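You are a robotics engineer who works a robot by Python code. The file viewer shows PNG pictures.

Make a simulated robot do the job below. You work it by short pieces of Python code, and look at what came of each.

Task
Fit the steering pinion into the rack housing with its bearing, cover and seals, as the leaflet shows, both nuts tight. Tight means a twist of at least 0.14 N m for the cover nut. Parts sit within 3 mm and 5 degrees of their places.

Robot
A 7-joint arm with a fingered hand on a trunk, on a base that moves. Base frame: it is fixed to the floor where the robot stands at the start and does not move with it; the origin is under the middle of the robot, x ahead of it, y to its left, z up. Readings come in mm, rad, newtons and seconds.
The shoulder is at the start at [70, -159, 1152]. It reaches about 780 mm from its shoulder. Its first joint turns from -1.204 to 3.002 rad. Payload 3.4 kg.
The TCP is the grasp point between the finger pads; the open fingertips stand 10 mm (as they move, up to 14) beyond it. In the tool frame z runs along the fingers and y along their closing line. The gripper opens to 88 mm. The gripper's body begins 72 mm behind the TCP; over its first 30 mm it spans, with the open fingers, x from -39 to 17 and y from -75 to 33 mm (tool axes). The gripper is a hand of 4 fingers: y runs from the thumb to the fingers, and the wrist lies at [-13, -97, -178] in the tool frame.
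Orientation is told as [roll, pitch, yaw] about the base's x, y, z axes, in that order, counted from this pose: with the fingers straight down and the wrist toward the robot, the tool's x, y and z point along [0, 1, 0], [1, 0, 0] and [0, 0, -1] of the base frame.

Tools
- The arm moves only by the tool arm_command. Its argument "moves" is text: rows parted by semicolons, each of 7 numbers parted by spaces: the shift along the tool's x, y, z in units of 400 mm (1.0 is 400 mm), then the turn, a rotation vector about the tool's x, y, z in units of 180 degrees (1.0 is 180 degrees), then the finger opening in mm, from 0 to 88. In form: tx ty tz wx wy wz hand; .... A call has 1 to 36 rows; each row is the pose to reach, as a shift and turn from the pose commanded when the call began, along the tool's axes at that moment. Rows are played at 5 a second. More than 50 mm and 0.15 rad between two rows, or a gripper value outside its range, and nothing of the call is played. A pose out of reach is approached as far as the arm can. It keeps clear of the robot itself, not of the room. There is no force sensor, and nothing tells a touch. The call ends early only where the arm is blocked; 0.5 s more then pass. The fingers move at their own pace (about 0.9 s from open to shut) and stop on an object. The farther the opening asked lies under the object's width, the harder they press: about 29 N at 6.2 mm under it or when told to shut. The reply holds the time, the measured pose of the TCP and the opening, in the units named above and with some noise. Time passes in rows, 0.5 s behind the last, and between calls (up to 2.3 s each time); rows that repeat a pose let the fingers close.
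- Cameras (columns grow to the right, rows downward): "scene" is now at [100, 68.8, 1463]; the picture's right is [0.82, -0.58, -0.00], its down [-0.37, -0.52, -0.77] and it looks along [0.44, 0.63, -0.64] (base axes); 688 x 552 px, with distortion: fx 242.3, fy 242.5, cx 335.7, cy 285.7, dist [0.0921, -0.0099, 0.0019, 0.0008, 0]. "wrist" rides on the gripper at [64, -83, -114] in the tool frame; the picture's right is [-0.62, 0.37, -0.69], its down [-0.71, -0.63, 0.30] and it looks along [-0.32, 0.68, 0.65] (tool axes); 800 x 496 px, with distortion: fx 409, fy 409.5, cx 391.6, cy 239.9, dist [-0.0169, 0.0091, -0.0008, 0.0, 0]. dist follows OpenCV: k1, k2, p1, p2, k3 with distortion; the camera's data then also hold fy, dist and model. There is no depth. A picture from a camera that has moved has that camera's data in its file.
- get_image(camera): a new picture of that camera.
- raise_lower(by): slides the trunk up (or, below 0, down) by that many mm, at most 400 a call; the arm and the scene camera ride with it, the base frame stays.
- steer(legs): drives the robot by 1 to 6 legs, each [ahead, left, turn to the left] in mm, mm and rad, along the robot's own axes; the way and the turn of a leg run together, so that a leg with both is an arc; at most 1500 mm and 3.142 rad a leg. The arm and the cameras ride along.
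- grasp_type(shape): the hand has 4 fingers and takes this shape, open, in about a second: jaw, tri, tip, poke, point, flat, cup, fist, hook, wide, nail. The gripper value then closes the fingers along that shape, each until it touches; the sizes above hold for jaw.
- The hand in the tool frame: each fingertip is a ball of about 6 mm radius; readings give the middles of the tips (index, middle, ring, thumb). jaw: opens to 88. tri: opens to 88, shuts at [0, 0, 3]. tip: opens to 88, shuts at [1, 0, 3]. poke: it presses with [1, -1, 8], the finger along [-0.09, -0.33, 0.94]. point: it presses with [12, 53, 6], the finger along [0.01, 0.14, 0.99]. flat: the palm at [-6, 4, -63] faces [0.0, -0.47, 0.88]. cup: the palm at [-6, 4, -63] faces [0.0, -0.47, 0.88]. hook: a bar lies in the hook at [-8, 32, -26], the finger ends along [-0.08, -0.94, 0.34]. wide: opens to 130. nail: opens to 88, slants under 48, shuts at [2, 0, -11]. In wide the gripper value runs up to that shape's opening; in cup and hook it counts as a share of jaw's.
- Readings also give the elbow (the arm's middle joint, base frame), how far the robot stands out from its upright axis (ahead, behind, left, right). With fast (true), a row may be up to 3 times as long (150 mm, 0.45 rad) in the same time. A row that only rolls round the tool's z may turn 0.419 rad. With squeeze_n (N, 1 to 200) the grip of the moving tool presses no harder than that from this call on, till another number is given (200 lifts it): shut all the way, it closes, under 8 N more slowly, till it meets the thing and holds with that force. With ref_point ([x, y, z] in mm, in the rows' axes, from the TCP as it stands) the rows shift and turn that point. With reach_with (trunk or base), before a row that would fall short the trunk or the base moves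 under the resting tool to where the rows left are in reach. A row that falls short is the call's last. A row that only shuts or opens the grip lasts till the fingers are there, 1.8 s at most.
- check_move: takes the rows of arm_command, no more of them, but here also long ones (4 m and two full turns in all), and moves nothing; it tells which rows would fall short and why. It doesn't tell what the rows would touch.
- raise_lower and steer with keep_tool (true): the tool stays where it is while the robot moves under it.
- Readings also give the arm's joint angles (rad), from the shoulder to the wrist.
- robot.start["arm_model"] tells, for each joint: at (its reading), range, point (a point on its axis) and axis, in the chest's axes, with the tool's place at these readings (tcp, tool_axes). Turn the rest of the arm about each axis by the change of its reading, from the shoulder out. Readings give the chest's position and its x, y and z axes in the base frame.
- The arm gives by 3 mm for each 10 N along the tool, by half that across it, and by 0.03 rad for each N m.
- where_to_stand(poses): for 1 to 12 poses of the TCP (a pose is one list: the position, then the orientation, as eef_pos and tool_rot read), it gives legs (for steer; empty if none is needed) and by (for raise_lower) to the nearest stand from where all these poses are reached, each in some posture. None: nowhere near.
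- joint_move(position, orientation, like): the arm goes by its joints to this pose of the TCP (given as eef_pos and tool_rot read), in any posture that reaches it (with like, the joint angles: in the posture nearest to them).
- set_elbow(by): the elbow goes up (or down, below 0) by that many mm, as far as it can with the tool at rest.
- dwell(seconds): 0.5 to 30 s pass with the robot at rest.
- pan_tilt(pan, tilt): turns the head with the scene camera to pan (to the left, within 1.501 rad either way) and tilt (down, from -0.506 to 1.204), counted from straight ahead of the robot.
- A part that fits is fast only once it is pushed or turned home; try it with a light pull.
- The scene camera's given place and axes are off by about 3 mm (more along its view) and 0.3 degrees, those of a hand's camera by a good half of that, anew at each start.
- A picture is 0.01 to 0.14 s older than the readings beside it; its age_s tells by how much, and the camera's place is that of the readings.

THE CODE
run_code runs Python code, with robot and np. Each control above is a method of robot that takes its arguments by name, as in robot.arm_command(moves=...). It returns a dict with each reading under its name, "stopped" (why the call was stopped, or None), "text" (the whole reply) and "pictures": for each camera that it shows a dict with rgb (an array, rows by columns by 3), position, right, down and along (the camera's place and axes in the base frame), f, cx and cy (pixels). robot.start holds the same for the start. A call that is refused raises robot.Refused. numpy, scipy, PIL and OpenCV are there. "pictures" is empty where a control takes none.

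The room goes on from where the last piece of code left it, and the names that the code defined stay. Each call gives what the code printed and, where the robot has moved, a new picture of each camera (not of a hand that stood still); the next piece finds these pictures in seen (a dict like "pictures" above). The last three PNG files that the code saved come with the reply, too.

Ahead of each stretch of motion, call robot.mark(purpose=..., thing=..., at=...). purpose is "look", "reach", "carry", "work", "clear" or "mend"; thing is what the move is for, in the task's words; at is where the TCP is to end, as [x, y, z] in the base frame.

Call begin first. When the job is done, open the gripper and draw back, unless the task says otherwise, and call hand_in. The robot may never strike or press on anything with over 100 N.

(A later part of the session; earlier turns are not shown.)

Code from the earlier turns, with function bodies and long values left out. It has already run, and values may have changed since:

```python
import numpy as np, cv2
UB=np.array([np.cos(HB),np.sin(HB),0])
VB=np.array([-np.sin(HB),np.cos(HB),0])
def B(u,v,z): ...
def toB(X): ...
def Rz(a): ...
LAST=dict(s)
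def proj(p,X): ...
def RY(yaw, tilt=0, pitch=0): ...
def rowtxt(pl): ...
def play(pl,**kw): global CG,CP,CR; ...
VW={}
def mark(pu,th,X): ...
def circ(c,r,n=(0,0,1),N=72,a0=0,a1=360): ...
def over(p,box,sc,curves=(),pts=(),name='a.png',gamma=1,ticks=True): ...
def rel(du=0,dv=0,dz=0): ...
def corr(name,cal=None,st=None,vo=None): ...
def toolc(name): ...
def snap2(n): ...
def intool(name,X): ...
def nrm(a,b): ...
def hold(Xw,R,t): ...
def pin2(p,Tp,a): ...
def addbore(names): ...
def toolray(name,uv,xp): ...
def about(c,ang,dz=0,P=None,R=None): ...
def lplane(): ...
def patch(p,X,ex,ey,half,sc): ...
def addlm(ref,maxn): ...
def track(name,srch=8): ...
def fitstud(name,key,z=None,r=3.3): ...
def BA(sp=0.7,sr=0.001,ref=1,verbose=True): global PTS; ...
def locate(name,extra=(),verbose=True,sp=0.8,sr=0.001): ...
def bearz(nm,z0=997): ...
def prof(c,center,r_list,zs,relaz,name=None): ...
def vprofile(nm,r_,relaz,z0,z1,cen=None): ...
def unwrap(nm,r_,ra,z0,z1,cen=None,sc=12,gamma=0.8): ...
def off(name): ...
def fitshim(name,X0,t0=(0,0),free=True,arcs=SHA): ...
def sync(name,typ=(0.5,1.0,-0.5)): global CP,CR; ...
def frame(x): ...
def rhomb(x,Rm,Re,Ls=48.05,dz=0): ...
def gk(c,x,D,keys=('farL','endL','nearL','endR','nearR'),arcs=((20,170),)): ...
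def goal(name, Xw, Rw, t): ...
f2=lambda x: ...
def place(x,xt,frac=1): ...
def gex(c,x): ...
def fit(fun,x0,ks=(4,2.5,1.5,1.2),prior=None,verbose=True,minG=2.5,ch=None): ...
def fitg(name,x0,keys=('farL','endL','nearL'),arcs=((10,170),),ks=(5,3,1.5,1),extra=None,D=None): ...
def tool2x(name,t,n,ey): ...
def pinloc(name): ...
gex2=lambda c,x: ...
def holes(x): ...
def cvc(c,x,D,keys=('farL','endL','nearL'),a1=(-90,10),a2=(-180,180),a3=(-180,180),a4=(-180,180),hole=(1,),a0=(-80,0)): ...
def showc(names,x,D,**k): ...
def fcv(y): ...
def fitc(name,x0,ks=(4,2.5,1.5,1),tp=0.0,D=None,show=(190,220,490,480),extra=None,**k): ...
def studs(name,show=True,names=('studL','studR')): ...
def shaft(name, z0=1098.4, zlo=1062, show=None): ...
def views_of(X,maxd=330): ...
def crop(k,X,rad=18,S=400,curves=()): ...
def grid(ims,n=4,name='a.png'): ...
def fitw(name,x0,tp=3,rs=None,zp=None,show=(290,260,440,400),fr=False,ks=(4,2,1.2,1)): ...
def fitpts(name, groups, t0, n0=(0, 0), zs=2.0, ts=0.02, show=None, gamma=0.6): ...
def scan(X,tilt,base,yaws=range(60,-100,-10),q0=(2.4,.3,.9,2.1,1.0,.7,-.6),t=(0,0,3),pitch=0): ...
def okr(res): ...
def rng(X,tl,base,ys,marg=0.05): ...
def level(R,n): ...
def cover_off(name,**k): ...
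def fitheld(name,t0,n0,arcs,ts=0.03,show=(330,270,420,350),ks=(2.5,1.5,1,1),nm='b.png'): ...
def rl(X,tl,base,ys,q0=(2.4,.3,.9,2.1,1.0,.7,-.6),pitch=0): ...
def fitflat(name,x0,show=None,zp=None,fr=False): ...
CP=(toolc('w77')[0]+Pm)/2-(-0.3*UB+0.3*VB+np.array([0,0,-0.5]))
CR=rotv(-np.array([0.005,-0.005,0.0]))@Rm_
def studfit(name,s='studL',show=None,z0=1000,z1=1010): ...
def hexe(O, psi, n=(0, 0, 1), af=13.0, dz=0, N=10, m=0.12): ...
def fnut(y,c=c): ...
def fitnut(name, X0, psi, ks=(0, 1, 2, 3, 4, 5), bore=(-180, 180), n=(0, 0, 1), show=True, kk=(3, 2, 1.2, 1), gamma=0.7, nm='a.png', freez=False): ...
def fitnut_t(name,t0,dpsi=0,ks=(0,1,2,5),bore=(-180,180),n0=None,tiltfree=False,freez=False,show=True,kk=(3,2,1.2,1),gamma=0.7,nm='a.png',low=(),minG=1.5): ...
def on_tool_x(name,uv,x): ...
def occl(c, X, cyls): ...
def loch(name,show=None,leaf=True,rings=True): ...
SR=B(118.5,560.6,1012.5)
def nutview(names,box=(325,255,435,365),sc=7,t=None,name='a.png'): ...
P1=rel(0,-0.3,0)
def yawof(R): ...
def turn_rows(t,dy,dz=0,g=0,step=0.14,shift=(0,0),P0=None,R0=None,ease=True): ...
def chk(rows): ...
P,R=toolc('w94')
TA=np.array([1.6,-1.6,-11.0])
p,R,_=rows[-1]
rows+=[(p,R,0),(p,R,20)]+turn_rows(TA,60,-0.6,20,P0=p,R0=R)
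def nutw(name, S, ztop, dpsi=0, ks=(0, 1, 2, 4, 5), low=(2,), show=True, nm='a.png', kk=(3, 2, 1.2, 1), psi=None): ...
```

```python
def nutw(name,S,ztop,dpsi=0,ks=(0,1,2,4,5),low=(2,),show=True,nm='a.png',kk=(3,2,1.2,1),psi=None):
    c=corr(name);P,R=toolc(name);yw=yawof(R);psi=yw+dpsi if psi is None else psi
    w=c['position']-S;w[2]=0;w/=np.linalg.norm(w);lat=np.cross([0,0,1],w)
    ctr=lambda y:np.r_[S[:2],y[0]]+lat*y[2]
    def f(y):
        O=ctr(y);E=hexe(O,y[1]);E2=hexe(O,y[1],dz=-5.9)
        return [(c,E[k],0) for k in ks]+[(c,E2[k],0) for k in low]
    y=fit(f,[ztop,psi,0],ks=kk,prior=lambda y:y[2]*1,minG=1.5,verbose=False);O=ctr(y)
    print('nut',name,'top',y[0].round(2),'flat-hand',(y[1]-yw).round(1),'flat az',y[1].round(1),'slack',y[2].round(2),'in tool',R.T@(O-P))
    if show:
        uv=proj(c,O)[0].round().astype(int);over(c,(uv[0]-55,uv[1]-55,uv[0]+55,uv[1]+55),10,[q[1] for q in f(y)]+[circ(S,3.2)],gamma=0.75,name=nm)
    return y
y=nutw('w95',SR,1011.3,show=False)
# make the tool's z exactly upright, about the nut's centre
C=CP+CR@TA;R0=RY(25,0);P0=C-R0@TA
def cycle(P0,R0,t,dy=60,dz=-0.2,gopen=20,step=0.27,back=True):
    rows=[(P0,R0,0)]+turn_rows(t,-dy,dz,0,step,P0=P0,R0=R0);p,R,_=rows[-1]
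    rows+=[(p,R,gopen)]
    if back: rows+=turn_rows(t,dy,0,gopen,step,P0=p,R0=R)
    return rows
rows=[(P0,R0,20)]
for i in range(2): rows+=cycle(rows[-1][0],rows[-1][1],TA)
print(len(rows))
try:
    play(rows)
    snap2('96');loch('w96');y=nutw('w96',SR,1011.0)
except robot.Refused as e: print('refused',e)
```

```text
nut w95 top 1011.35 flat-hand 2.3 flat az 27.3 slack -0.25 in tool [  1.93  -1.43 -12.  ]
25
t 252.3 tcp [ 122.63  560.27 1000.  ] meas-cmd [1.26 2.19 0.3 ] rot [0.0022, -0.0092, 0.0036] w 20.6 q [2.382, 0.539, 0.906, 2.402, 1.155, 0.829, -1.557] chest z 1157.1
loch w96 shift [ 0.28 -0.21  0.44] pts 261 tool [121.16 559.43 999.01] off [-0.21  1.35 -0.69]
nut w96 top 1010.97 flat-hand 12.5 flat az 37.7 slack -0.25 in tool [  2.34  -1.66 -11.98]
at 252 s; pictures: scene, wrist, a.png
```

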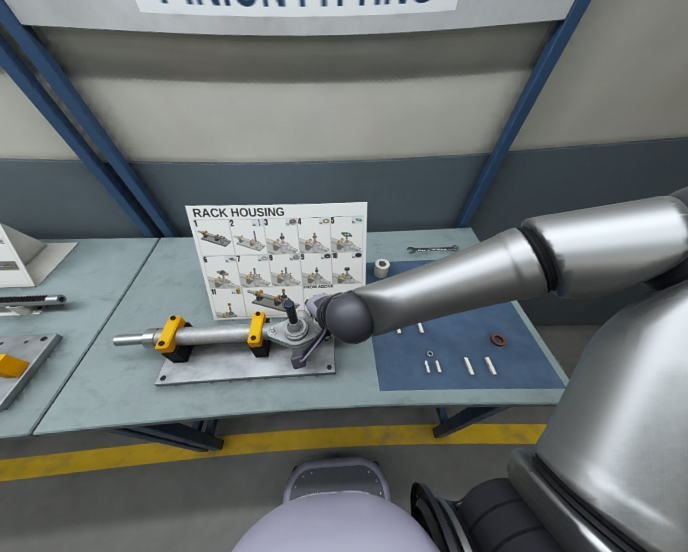

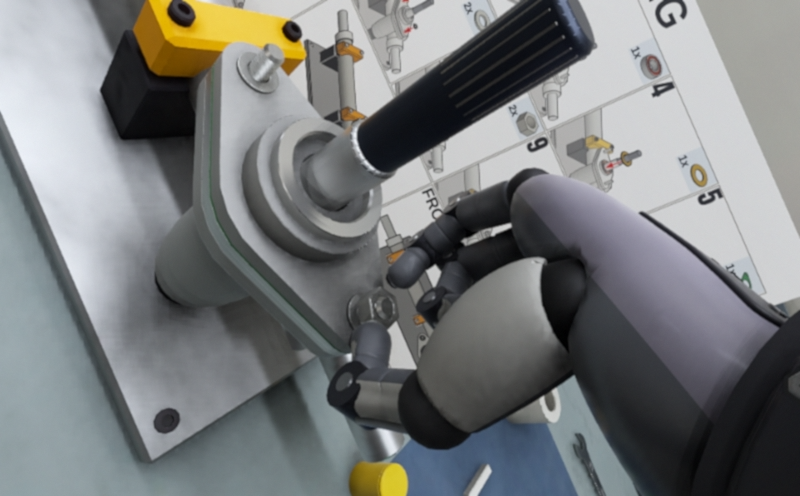

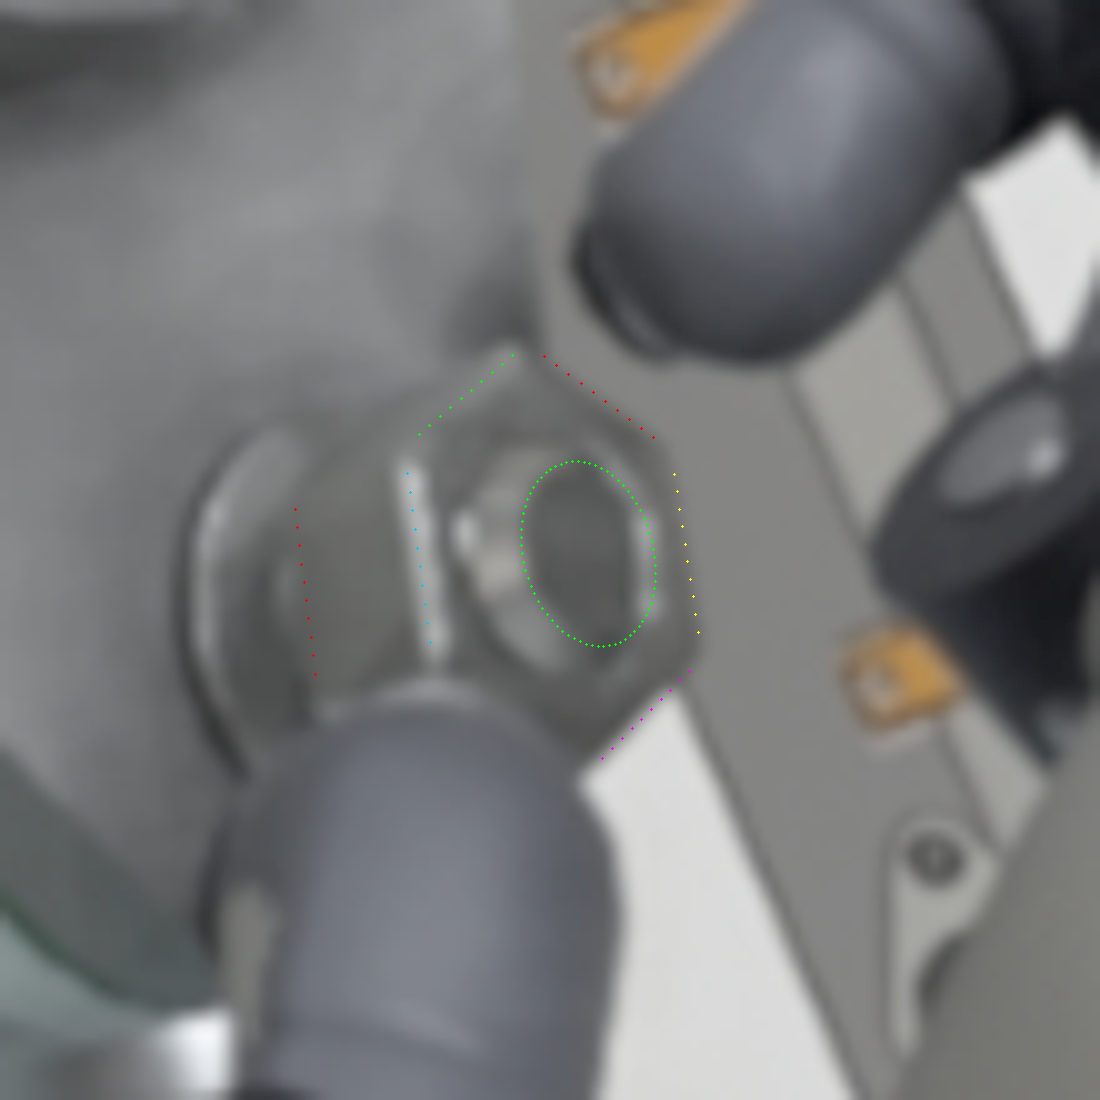

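```python
def rub_rows(C,R,b=16.8,rho=10.5,z=(0,0),n=1,g=20,mid=(1.3,0.0,-11.0),al=(55,33,11,-11,-33,-55),rout=13.3,zs=None):
    # C: stud axis point (command space) at the height of the ball centres; R: hand orientation
    ey=R[:,1].copy();ey[2]=0;ey/=np.linalg.norm(ey);ex=np.cross([0,0,1],ey);rows=[];N=n*2*len(al);i=0
    for k in range(n):
        for sg in (1,-1):
            for j,a in enumerate(al):
                r_=rout if j in (0,len(al)-1) else rho;a=np.radians(a)
                o=sg*(r_*np.sin(a)*ex+(r_*np.cos(a)-b)*ey);dz=z[0]+(z[1]-z[0])*i/(N-1);i+=1
                rows.append((C+o+[0,0,dz]-R@np.array(mid),R,g))
    return rows
CA=CP+CR@np.array([2.2,-1.6,-11.0]);print(toB(CA))
Rr=RY(5,0);MID=np.array([1.3,0,-11.0])
rows=turn_rows(MID,-20,-1.0,20,step=0.14,P0=CA-CR@MID,R0=CR)
rb=rub_rows(CA,Rr,z=(-1.2,-1.8))
ex=np.cross([0,0,1],Rr[:,1])
rows+=[(CA+[0,0,-1.2]+9*ex-Rr@MID,Rr,20)]+rb+[(CA+[0,0,-1.8]+8*ex-Rr@MID,Rr,20),(CA+[0,0,-1.8]-Rr@MID,Rr,20)]
chk(rows)
for p,R,g in rb: print((toB(p+R@MID)-toB(CA)).round(1),end=' ')
```

```text
[ 118.99  559.4  1010.7 ]
19 every row is in reach
[-10.1  10.1  -1.2] [-8.5  5.  -1.3] [-6.6  1.4 -1.3] [-6.3 -2.6 -1.4] [-7.5 -6.4 -1.4] [ -8.2 -11.7  -1.5] [ 10.1 -10.1  -1.5] [ 8.5 -5.  -1.6] [ 6.6 -1.4 -1.6] [ 6.3  2.6 -1.7] [ 7.5  6.4 -1.7] [ 8.2 11.7 -1.8]
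at 252 s; pictures: scene, wrist
```

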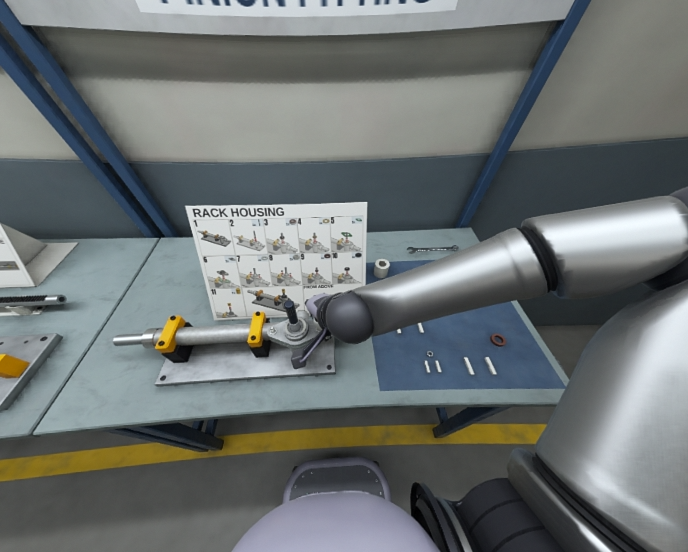

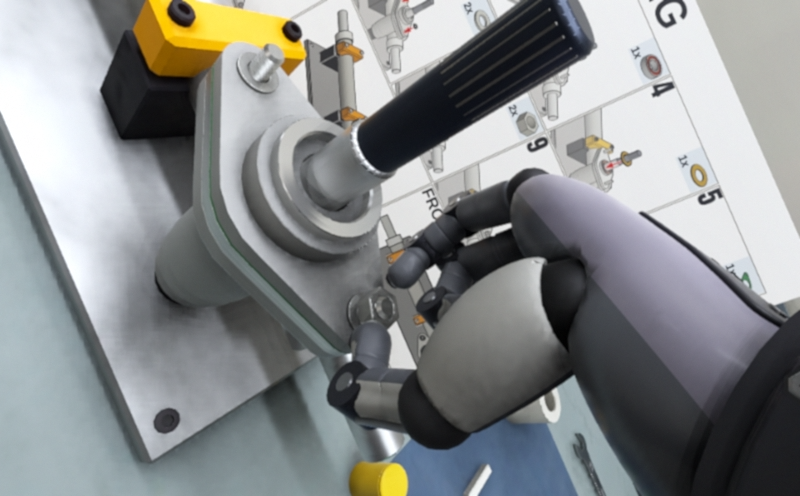

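```python
mark('work','nut',CA+[0,0,-1.8]+11*ex-Rr@MID)
rows=rows[:-2]+[(CA+[0,0,-1.8]+11*ex-Rr@MID,Rr,20)]
play(rows)
print(LAST['fingertips'])
snap2('97');loch('w97');y=nutw('w97',SR,1010.2)
```

```text
t 256.5 tcp [117.5  569.98 998.1 ] meas-cmd [-0.65  0.92  0.2 ] rot [0.0053, -0.0041, 0.0017] w 19.3 q [2.358, 0.367, 0.993, 2.363, 1.243, 1.066, -1.168] chest z 1157.5
[[1.9, 15.9, -10.1], [-7.0, -2.8, -40.4], [-21.6, -5.2, -46.7], [1.1, -17.9, -11.2]]
loch w97 shift [ 0.03 -0.25  0.75] pts 245 tool [117.82 570.98 996.68] off [-0.32  1.93 -1.22]
nut w97 top 1010.19 flat-hand 3.2 flat az 8.3 slack -0.39 in tool [-10.1    0.1  -13.52]
at 256 s; pictures: scene, wrist, a.png
```

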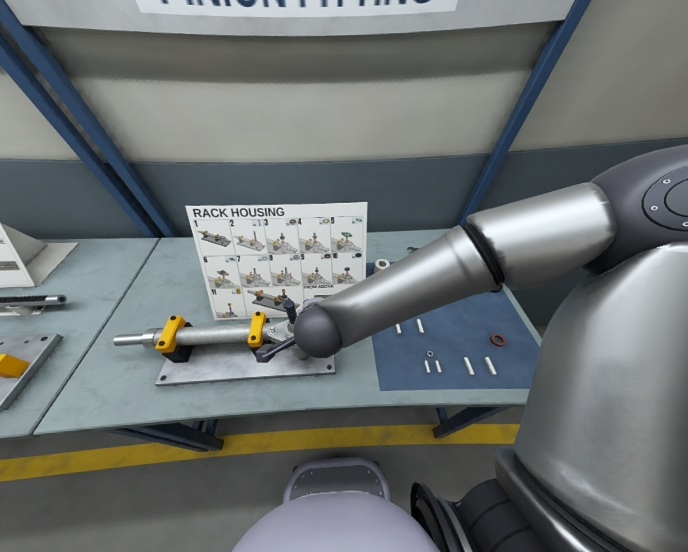

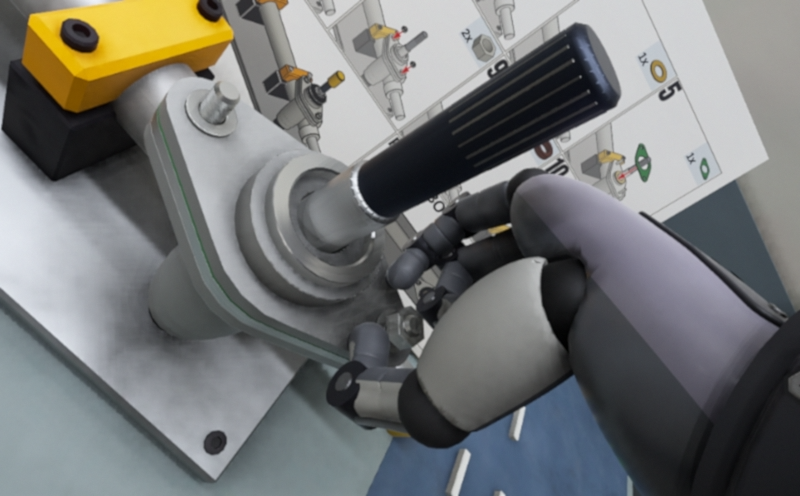

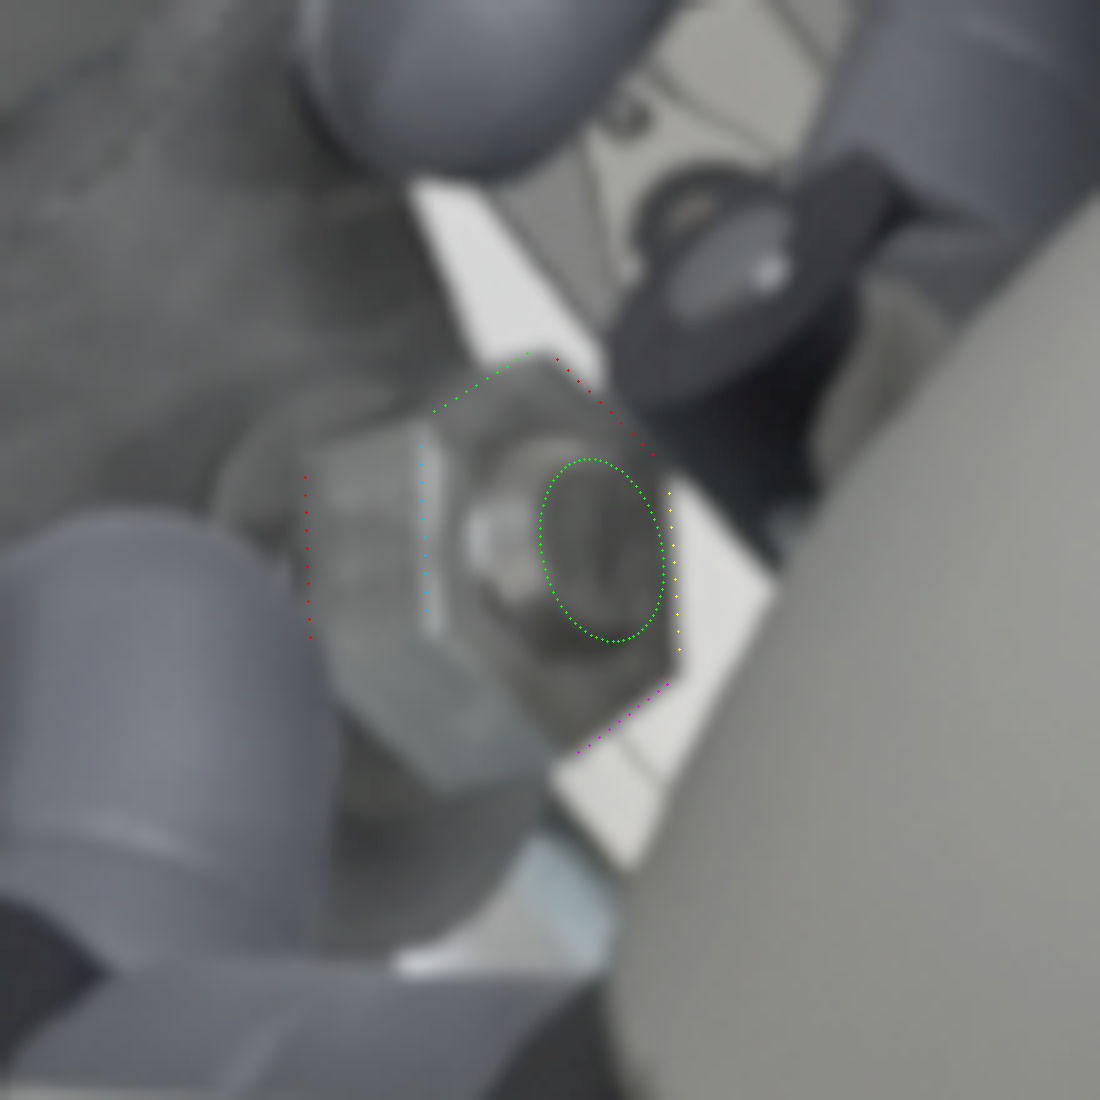

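```python
rows=rub_rows(CA,Rr,z=(-1.9,-2.8),n=3,mid=(1.3,0.3,-11.0))
rows[-1]=(CA+[0,0,-2.8]+11.5*ex+3*Rr[:,1]-Rr@MID,Rr,20)
play(rows)
print(LAST['fingertips'])
snap2('98');loch('w98')
def nutscan(name,S,zs,**k):
    # coarse search over height and angle by edge strength, then the fine fit
    c=corr(name);g=cv2.GaussianBlur(VW[name]['rgb'].astype(np.float32).mean(2),(0,0),0.8);gx=cv2.Sobel(g,cv2.CV_32F,1,0)/8;gy=cv2.Sobel(g,cv2.CV_32F,0,1)/8
    yw=yawof(toolc(name)[1]);best=[]
    from scipy.ndimage import map_coordinates as mc
    for z in zs:
        for dp in range(-30,30,3):
            O=np.r_[S[:2],z];s=0
            for k_,e in enumerate(hexe(O,yw+dp)):
                if k_==3: continue
                uv=proj(c,e);t=uv[-1]-uv[0];t/=np.linalg.norm(t)
                s+=np.minimum(np.abs(mc(gx,uv.T[::-1],order=1)*t[1]-mc(gy,uv.T[::-1],order=1)*t[0]),6).mean()
            best.append((s,z,dp))
    best.sort(reverse=True);print([(round(a,1),round(b,1),c_) for a,b,c_ in best[:3]])
    return nutw(name,S,best[0][1],dpsi=best[0][2],kk=(1.5,1.2,1),**k)
y=nutscan('w98',SR,np.arange(1006,1010.5,0.3))
```

```text
t 264.1 tcp [121.15 574.06 996.3 ] meas-cmd [ 0.06  4.24 -0.6 ] rot [0.0035, -0.005, 0.0017] w 21.0 q [2.354, 0.363, 0.991, 2.351, 1.243, 1.063, -1.175] chest z 1156.6
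[[1.6, 16.9, -11.0], [-7.0, -2.8, -40.4], [-21.6, -5.2, -46.7], [2.1, -17.4, -11.9]]
loch w98 shift [ 0.2  -0.41  0.17] pts 244 tool [120.97 572.2  995.46] off [-0.12  2.38 -1.44]
[(np.float64(28.3), np.float64(1010.2), -3), (np.float64(28.1), np.float64(1009.0), 0), (np.float64(28.1), np.float64(1010.2), 0)]
nut w98 top 1009.76 flat-hand -1.9 flat az 3.3 slack -0.35 in tool [-11.07  -3.16 -14.32]
at 264 s; pictures: scene, wrist, a.png
```

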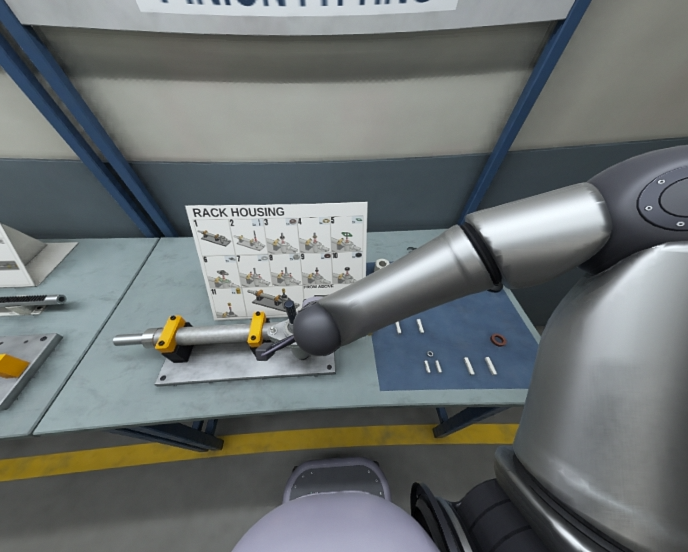

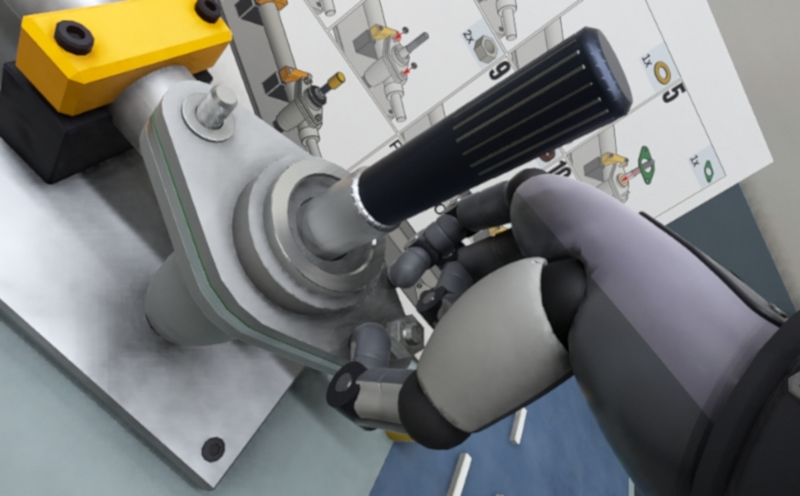

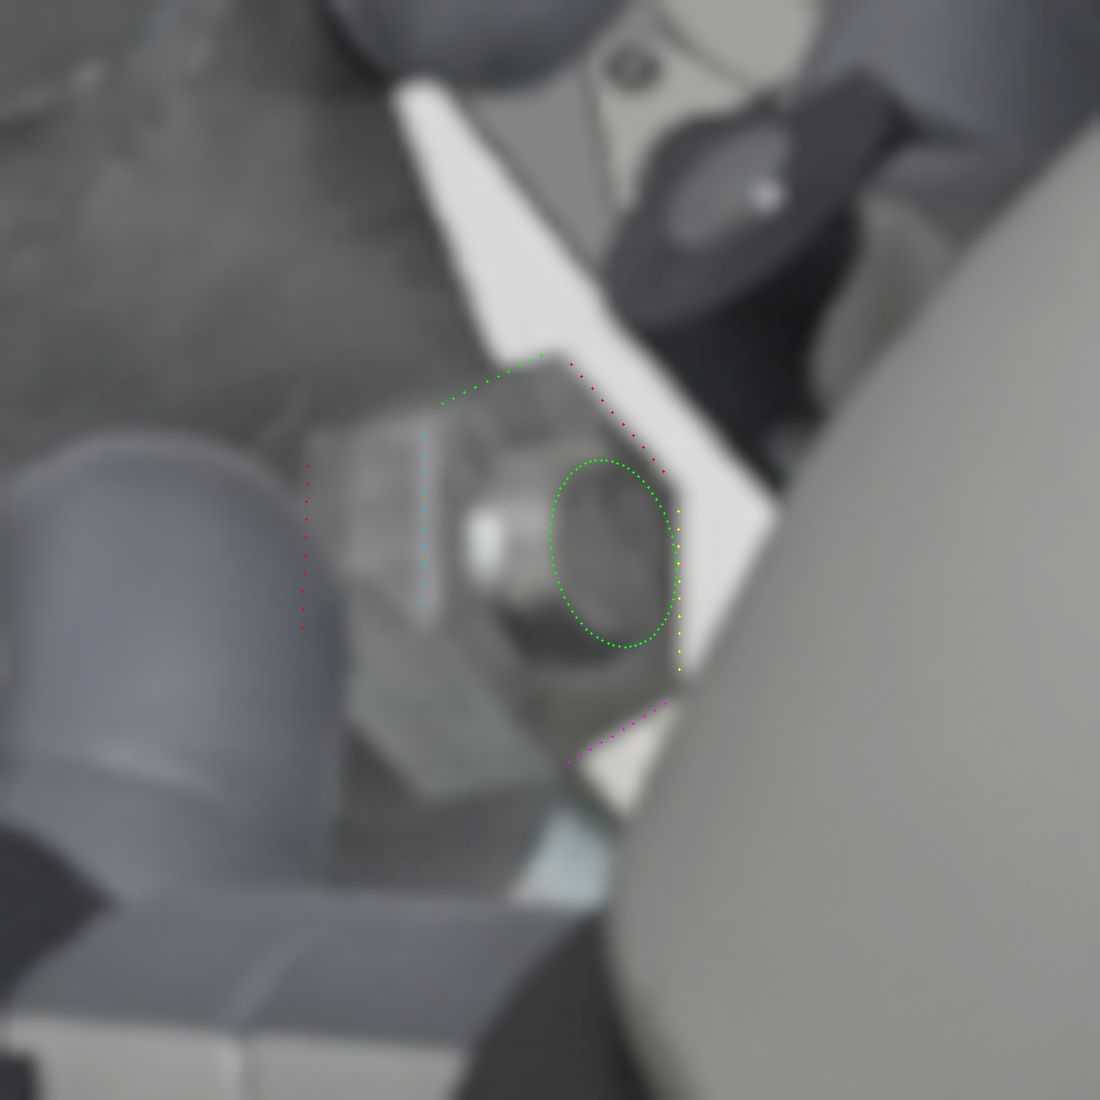

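```python
ims=[]
for k,zt,az in (('w95',1011.35,27.3),('w96',1010.97,37.7),('w97',1010.19,8.3),('w98',1009.76,3.3)):
    c=corr(k);uv=proj(c,B(118.5,560.6,1005))[0].round().astype(int);box=(uv[0]-42,uv[1]-36,uv[0]+42,uv[1]+36)
    im=over(c,box,9,[circ(B(118.5,560.6,1000.5),8),np.vstack(hexe(np.r_[SR[:2],zt],az,dz=-6.1,N=5))],name=None)
    im=np.clip((im.astype(float)-30)*2.2,0,255).astype(np.uint8);ims.append(im)
grid(ims,2)
```

```text
at 264 s; pictures: a.png
```

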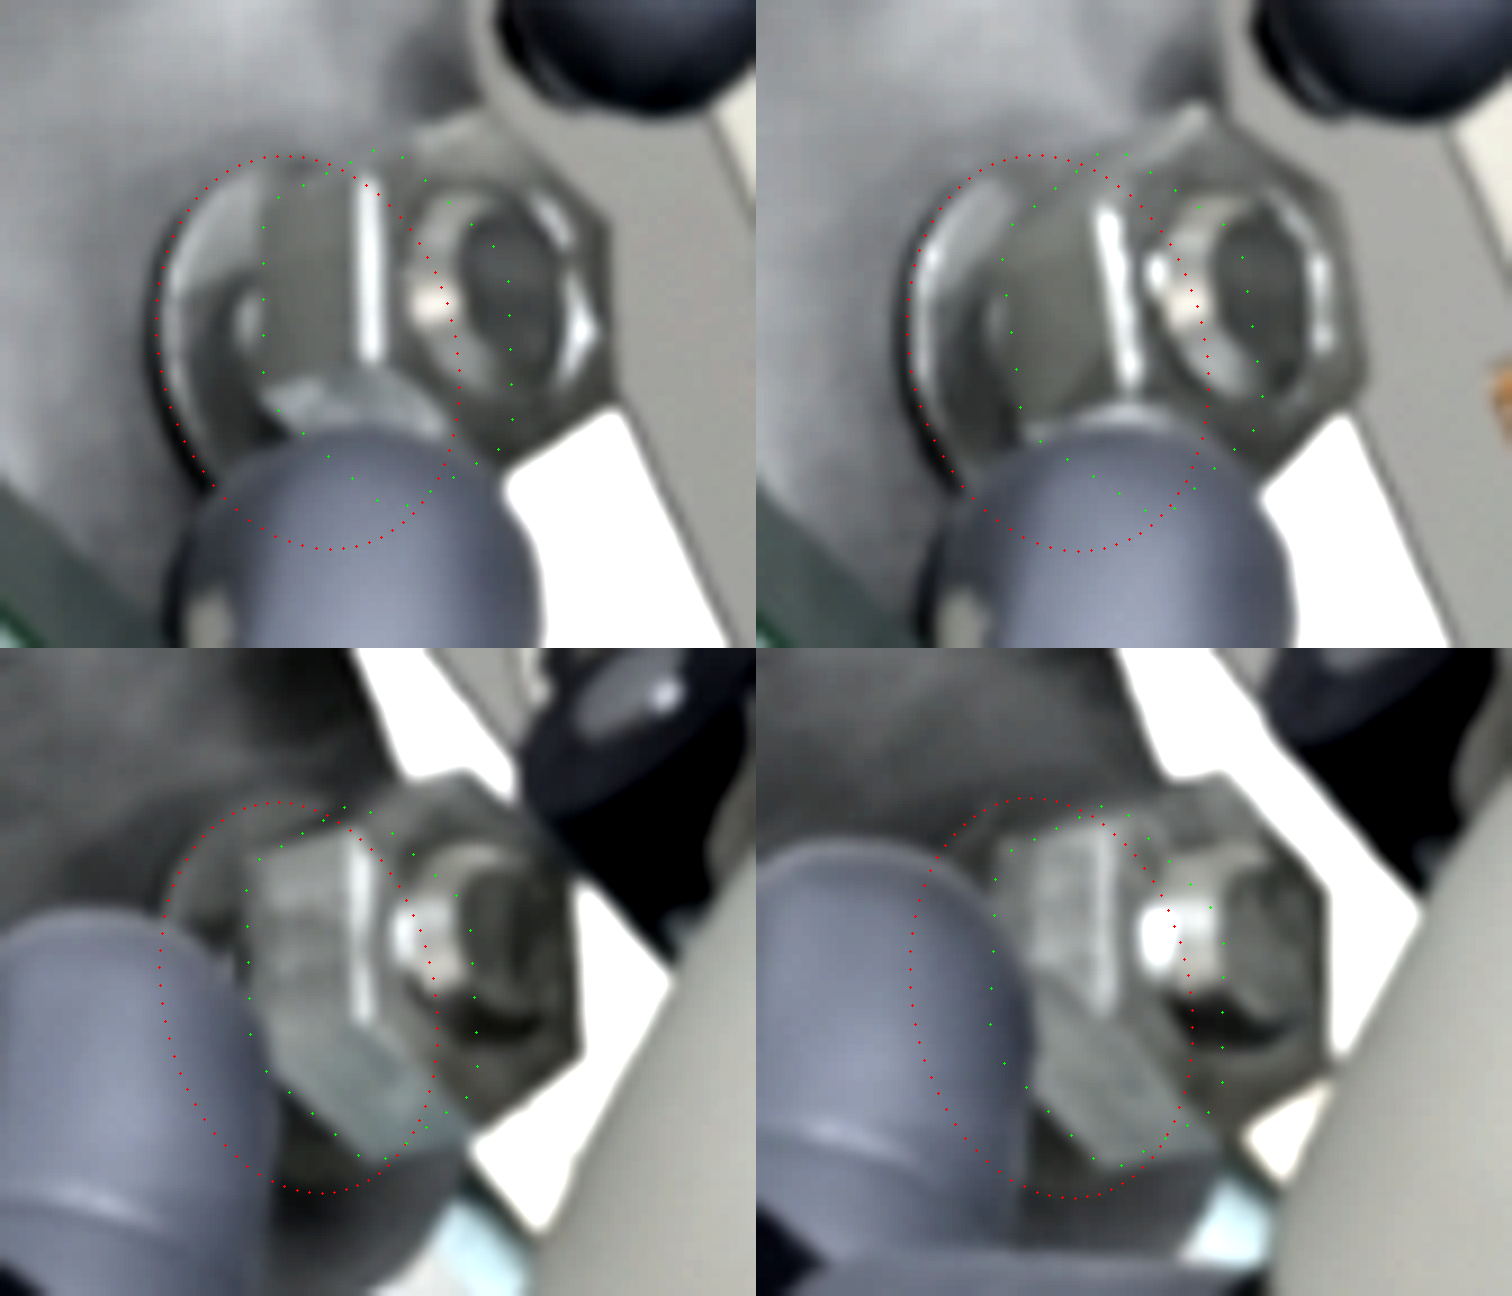

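```python
Cn=CA+[0,0,-2.4]-0.4*VB
R1=RY(4,0);MID=np.array([1.4,-0.8,-11.0])
rows=[(Cn+6*ex-R1@MID,R1,20),(Cn-R1@MID,R1,20),(Cn-R1@MID,R1,20),(Cn-R1@MID,R1,0)]+turn_rows(MID,-38,-0.1,0,0.2,P0=Cn-R1@MID,R0=R1)
mark('work','nut',rows[-1][0])
play(rows,squeeze_n=10)
print(LAST['fingertips'])
snap2('99');loch('w99')
y=nutw('w99',SR,1009.6,ks=(1,2,5),show=True)
```

```text
t 267.2 tcp [119.01 559.17 996.7 ] meas-cmd [ 0.14  1.78 -0.5 ] rot [0.0025, -0.0068, 0.0004] w 7.4 q [2.328, 0.164, 1.049, 2.192, 1.587, 1.382, -0.684] chest z 1159.6
[[3.2, 8.1, -10.7], [-7.1, -1.9, -48.7], [-21.0, -3.8, -53.8], [1.5, -12.2, -12.7]]
loch w99 shift [-0.23 -0.35  1.06] pts 244 tool [119.07 559.26 995.63] off [ 0.2   1.87 -1.57]
nut w99 top 1009.45 flat-hand -6.2 flat az -40.2 slack -0.51 in tool [  1.22  -0.83 -13.82]
at 267 s; pictures: scene, wrist, a.png
```

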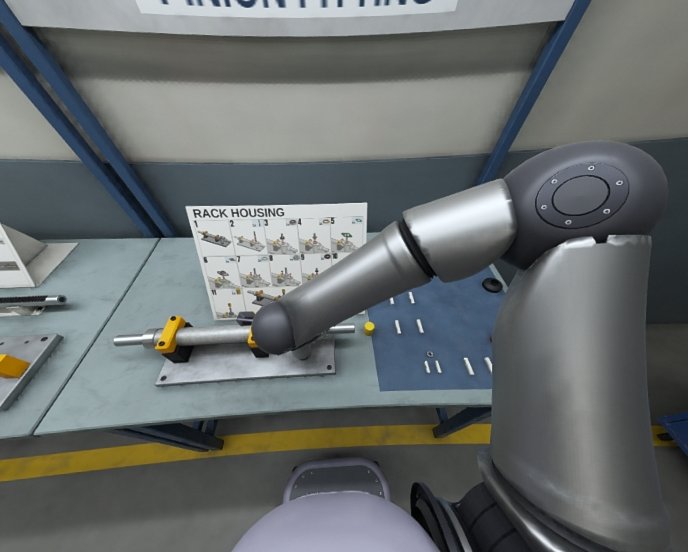

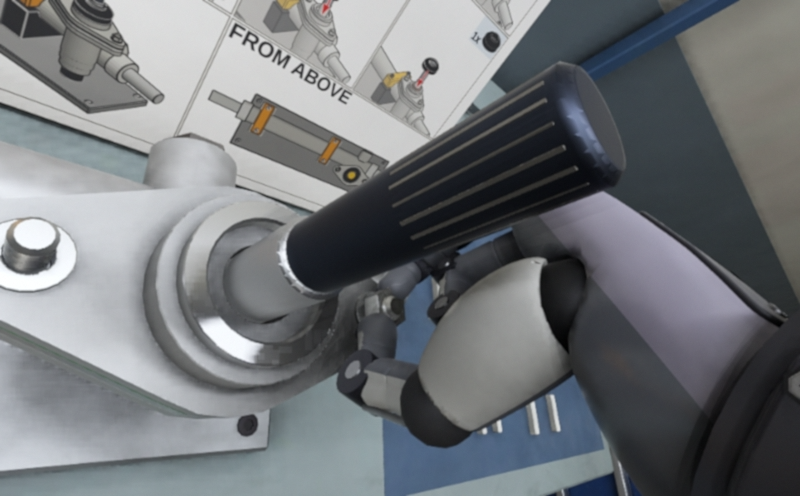

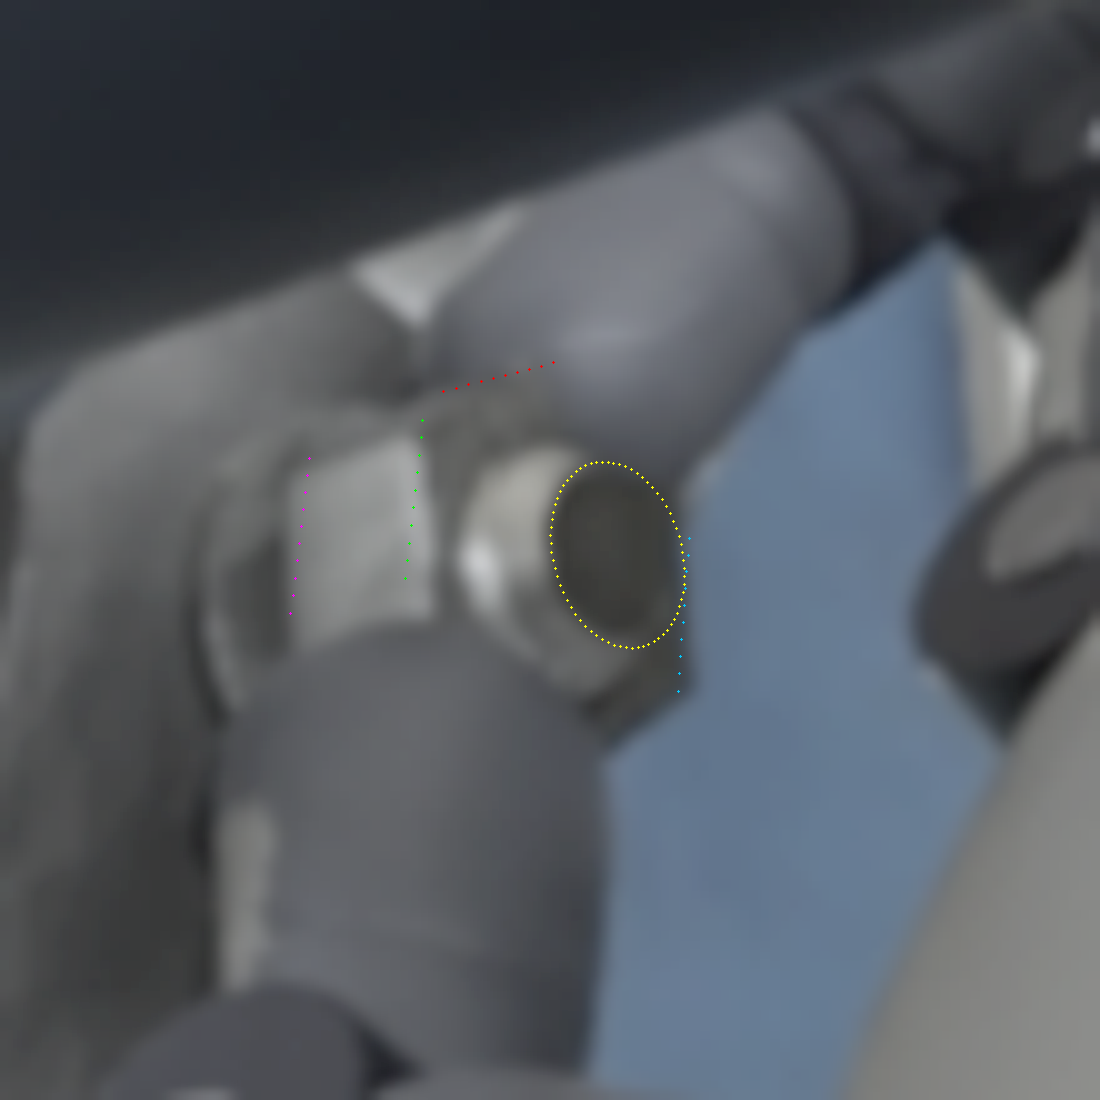

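```python
p,R=CP.copy(),CR.copy()
CA2=CA-0.4*VB
MID=np.array([1.3,0.0,-11.0])
rows=[(p,R,20)]
pl=turn_rows(np.array([1.4,-0.8,-11.0]),39,1.0,20,0.2,P0=p,R0=R)
rows+=pl+[(CA2+[0,0,-1.3]+9*ex-Rr@MID,Rr,20)]+rub_rows(CA2,Rr,rho=10.1,z=(-1.3,-1.4),n=2)
rows[-1]=(CA2+[0,0,-1.4]+11.5*ex+4*Rr[:,1]-Rr@MID,Rr,20);rows+=[(CA2+[0,0,-1.4]+11*ex-Rr@MID,Rr,20)]
play(rows)
print(LAST['fingertips'])
snap2('100');loch('w100')
y=nutscan('w100',SR,np.arange(1006,1010.0,0.25))
```

```text
t 274.7 tcp [118.39 571.24 999.  ] meas-cmd [0.25 2.58 0.7 ] rot [0.0043, -0.009, -0.0023] w 21.1 q [2.353, 0.368, 1.002, 2.365, 1.243, 1.08, -1.166] chest z 1156.7
[[1.7, 16.4, -10.7], [-6.9, -2.8, -39.8], [-21.3, -6.7, -46.0], [2.4, -15.8, -12.2]]
loch w100 shift [ 0.3  -0.41  0.54] pts 246 tool [117.48 570.73 997.74] off [-0.67  2.07 -0.56]
[(np.float64(28.5), np.float64(1009.5), -6), (np.float64(28.5), np.float64(1009.8), -6), (np.float64(28.4), np.float64(1009.8), -9)]
nut w100 top 1009.07 flat-hand -6.0 flat az -1.1 slack -0.06 in tool [-10.13   0.3  -11.33]
at 275 s; pictures: scene, wrist, a.png
```

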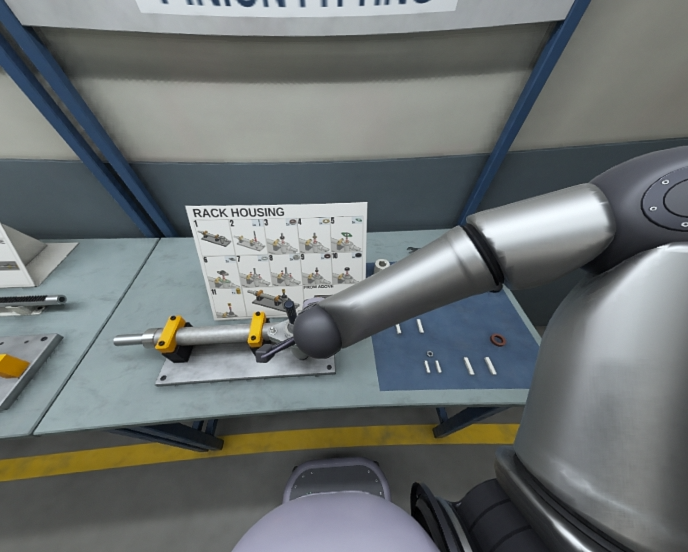

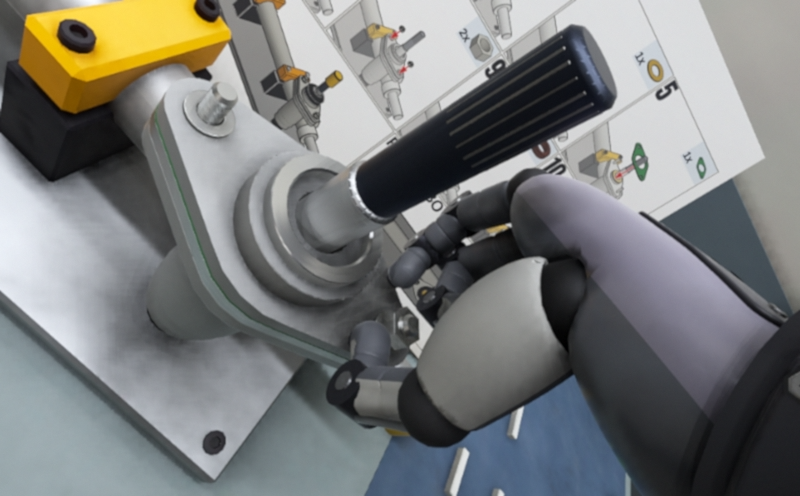

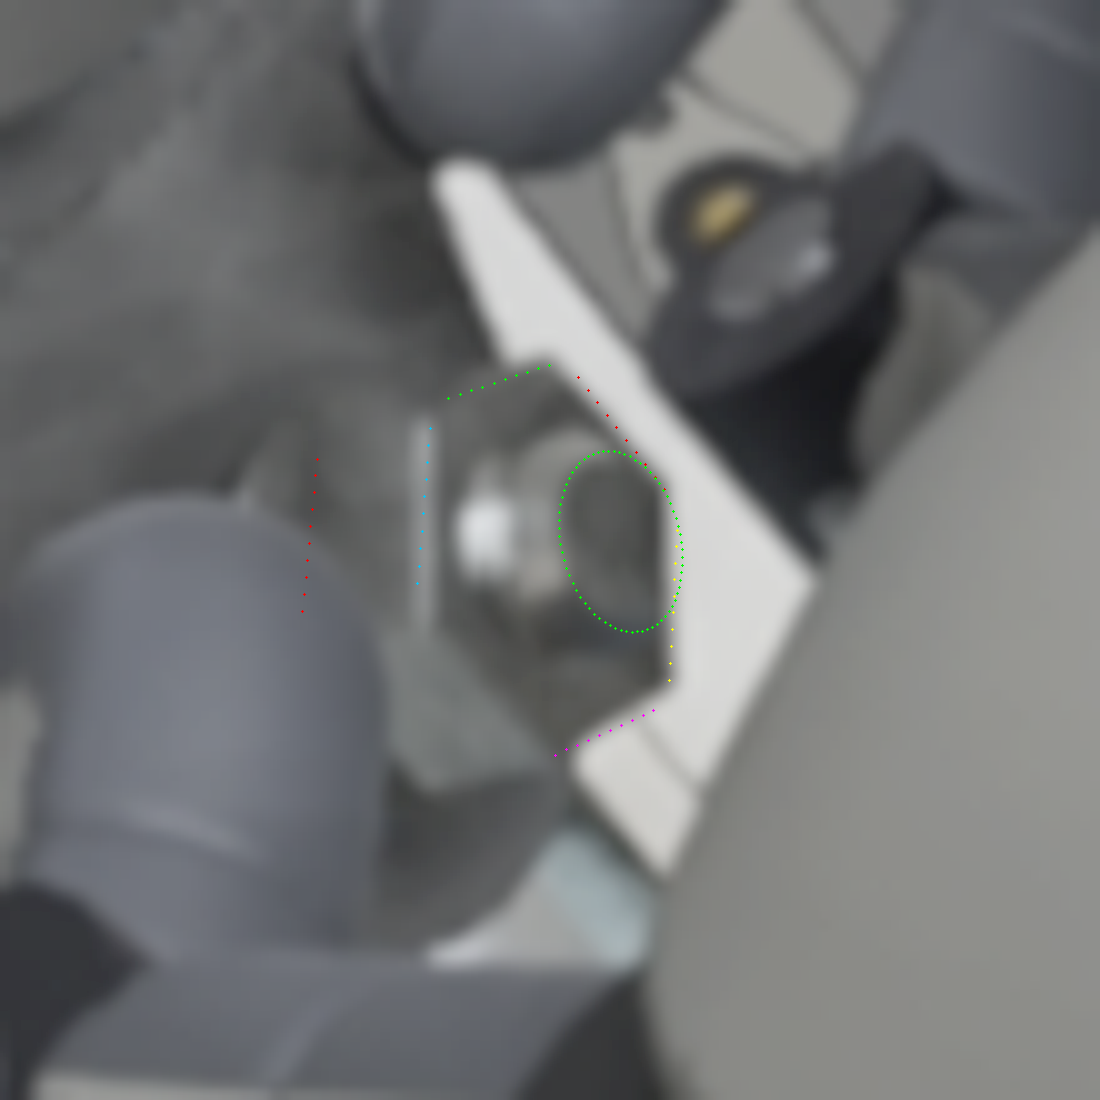

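```python
AL=(92,76,51,25,0,-25,-51,-76,-92)
rows=rub_rows(CA2,Rr,rho=9.9,z=(-1.8,-1.9),n=2,al=AL,rout=13.3)
mark('work','nut',CA2+[0,0,-1.9]+11*ex-Rr@MID)
play(rows)
play([(CA2+[0,0,-1.9]+12*ex+4*Rr[:,1]-Rr@MID,Rr,20),(CA2+[0,0,-1.9]+11*ex-Rr@MID,Rr,20)])
print(LAST['fingertips'])
snap2('101');loch('w101')
y=nutscan('w101',SR,np.arange(1006,1009.5,0.25))
```

```text
t 282.5 tcp [134.63 575.   997.  ] meas-cmd [-0.51  2.56 -0.8 ] rot [0.0034, -0.0072, -0.0023] w 20.4 q [2.335, 0.361, 0.993, 2.302, 1.248, 1.061, -1.215] chest z 1156.5
t 283.2 tcp [118.93 571.26 995.8 ] meas-cmd [ 0.79  2.6  -2.  ] rot [0.0043, -0.009, -0.0023] w 20.3 q [2.351, 0.37, 1.0, 2.363, 1.241, 1.079, -1.168] chest z 1156.5
[[1.8, 15.5, -10.5], [-6.9, -2.8, -39.8], [-21.3, -6.7, -46.0], [2.4, -15.8, -12.2]]
loch w101 shift [ 0.35 -0.28  0.15] pts 244 tool [118.37 570.89 996.73] off [ 0.22  2.23 -1.07]
[(np.float64(28.7), np.float64(1008.5), 0), (np.float64(28.6), np.float64(1008.8), -3), (np.float64(28.6), np.float64(1008.5), -3)]
nut w101 top 1008.43 flat-hand -2.1 flat az 2.8 slack -0.21 in tool [-10.1   -0.48 -11.7 ]
at 283 s; pictures: scene, wrist, a.png
```

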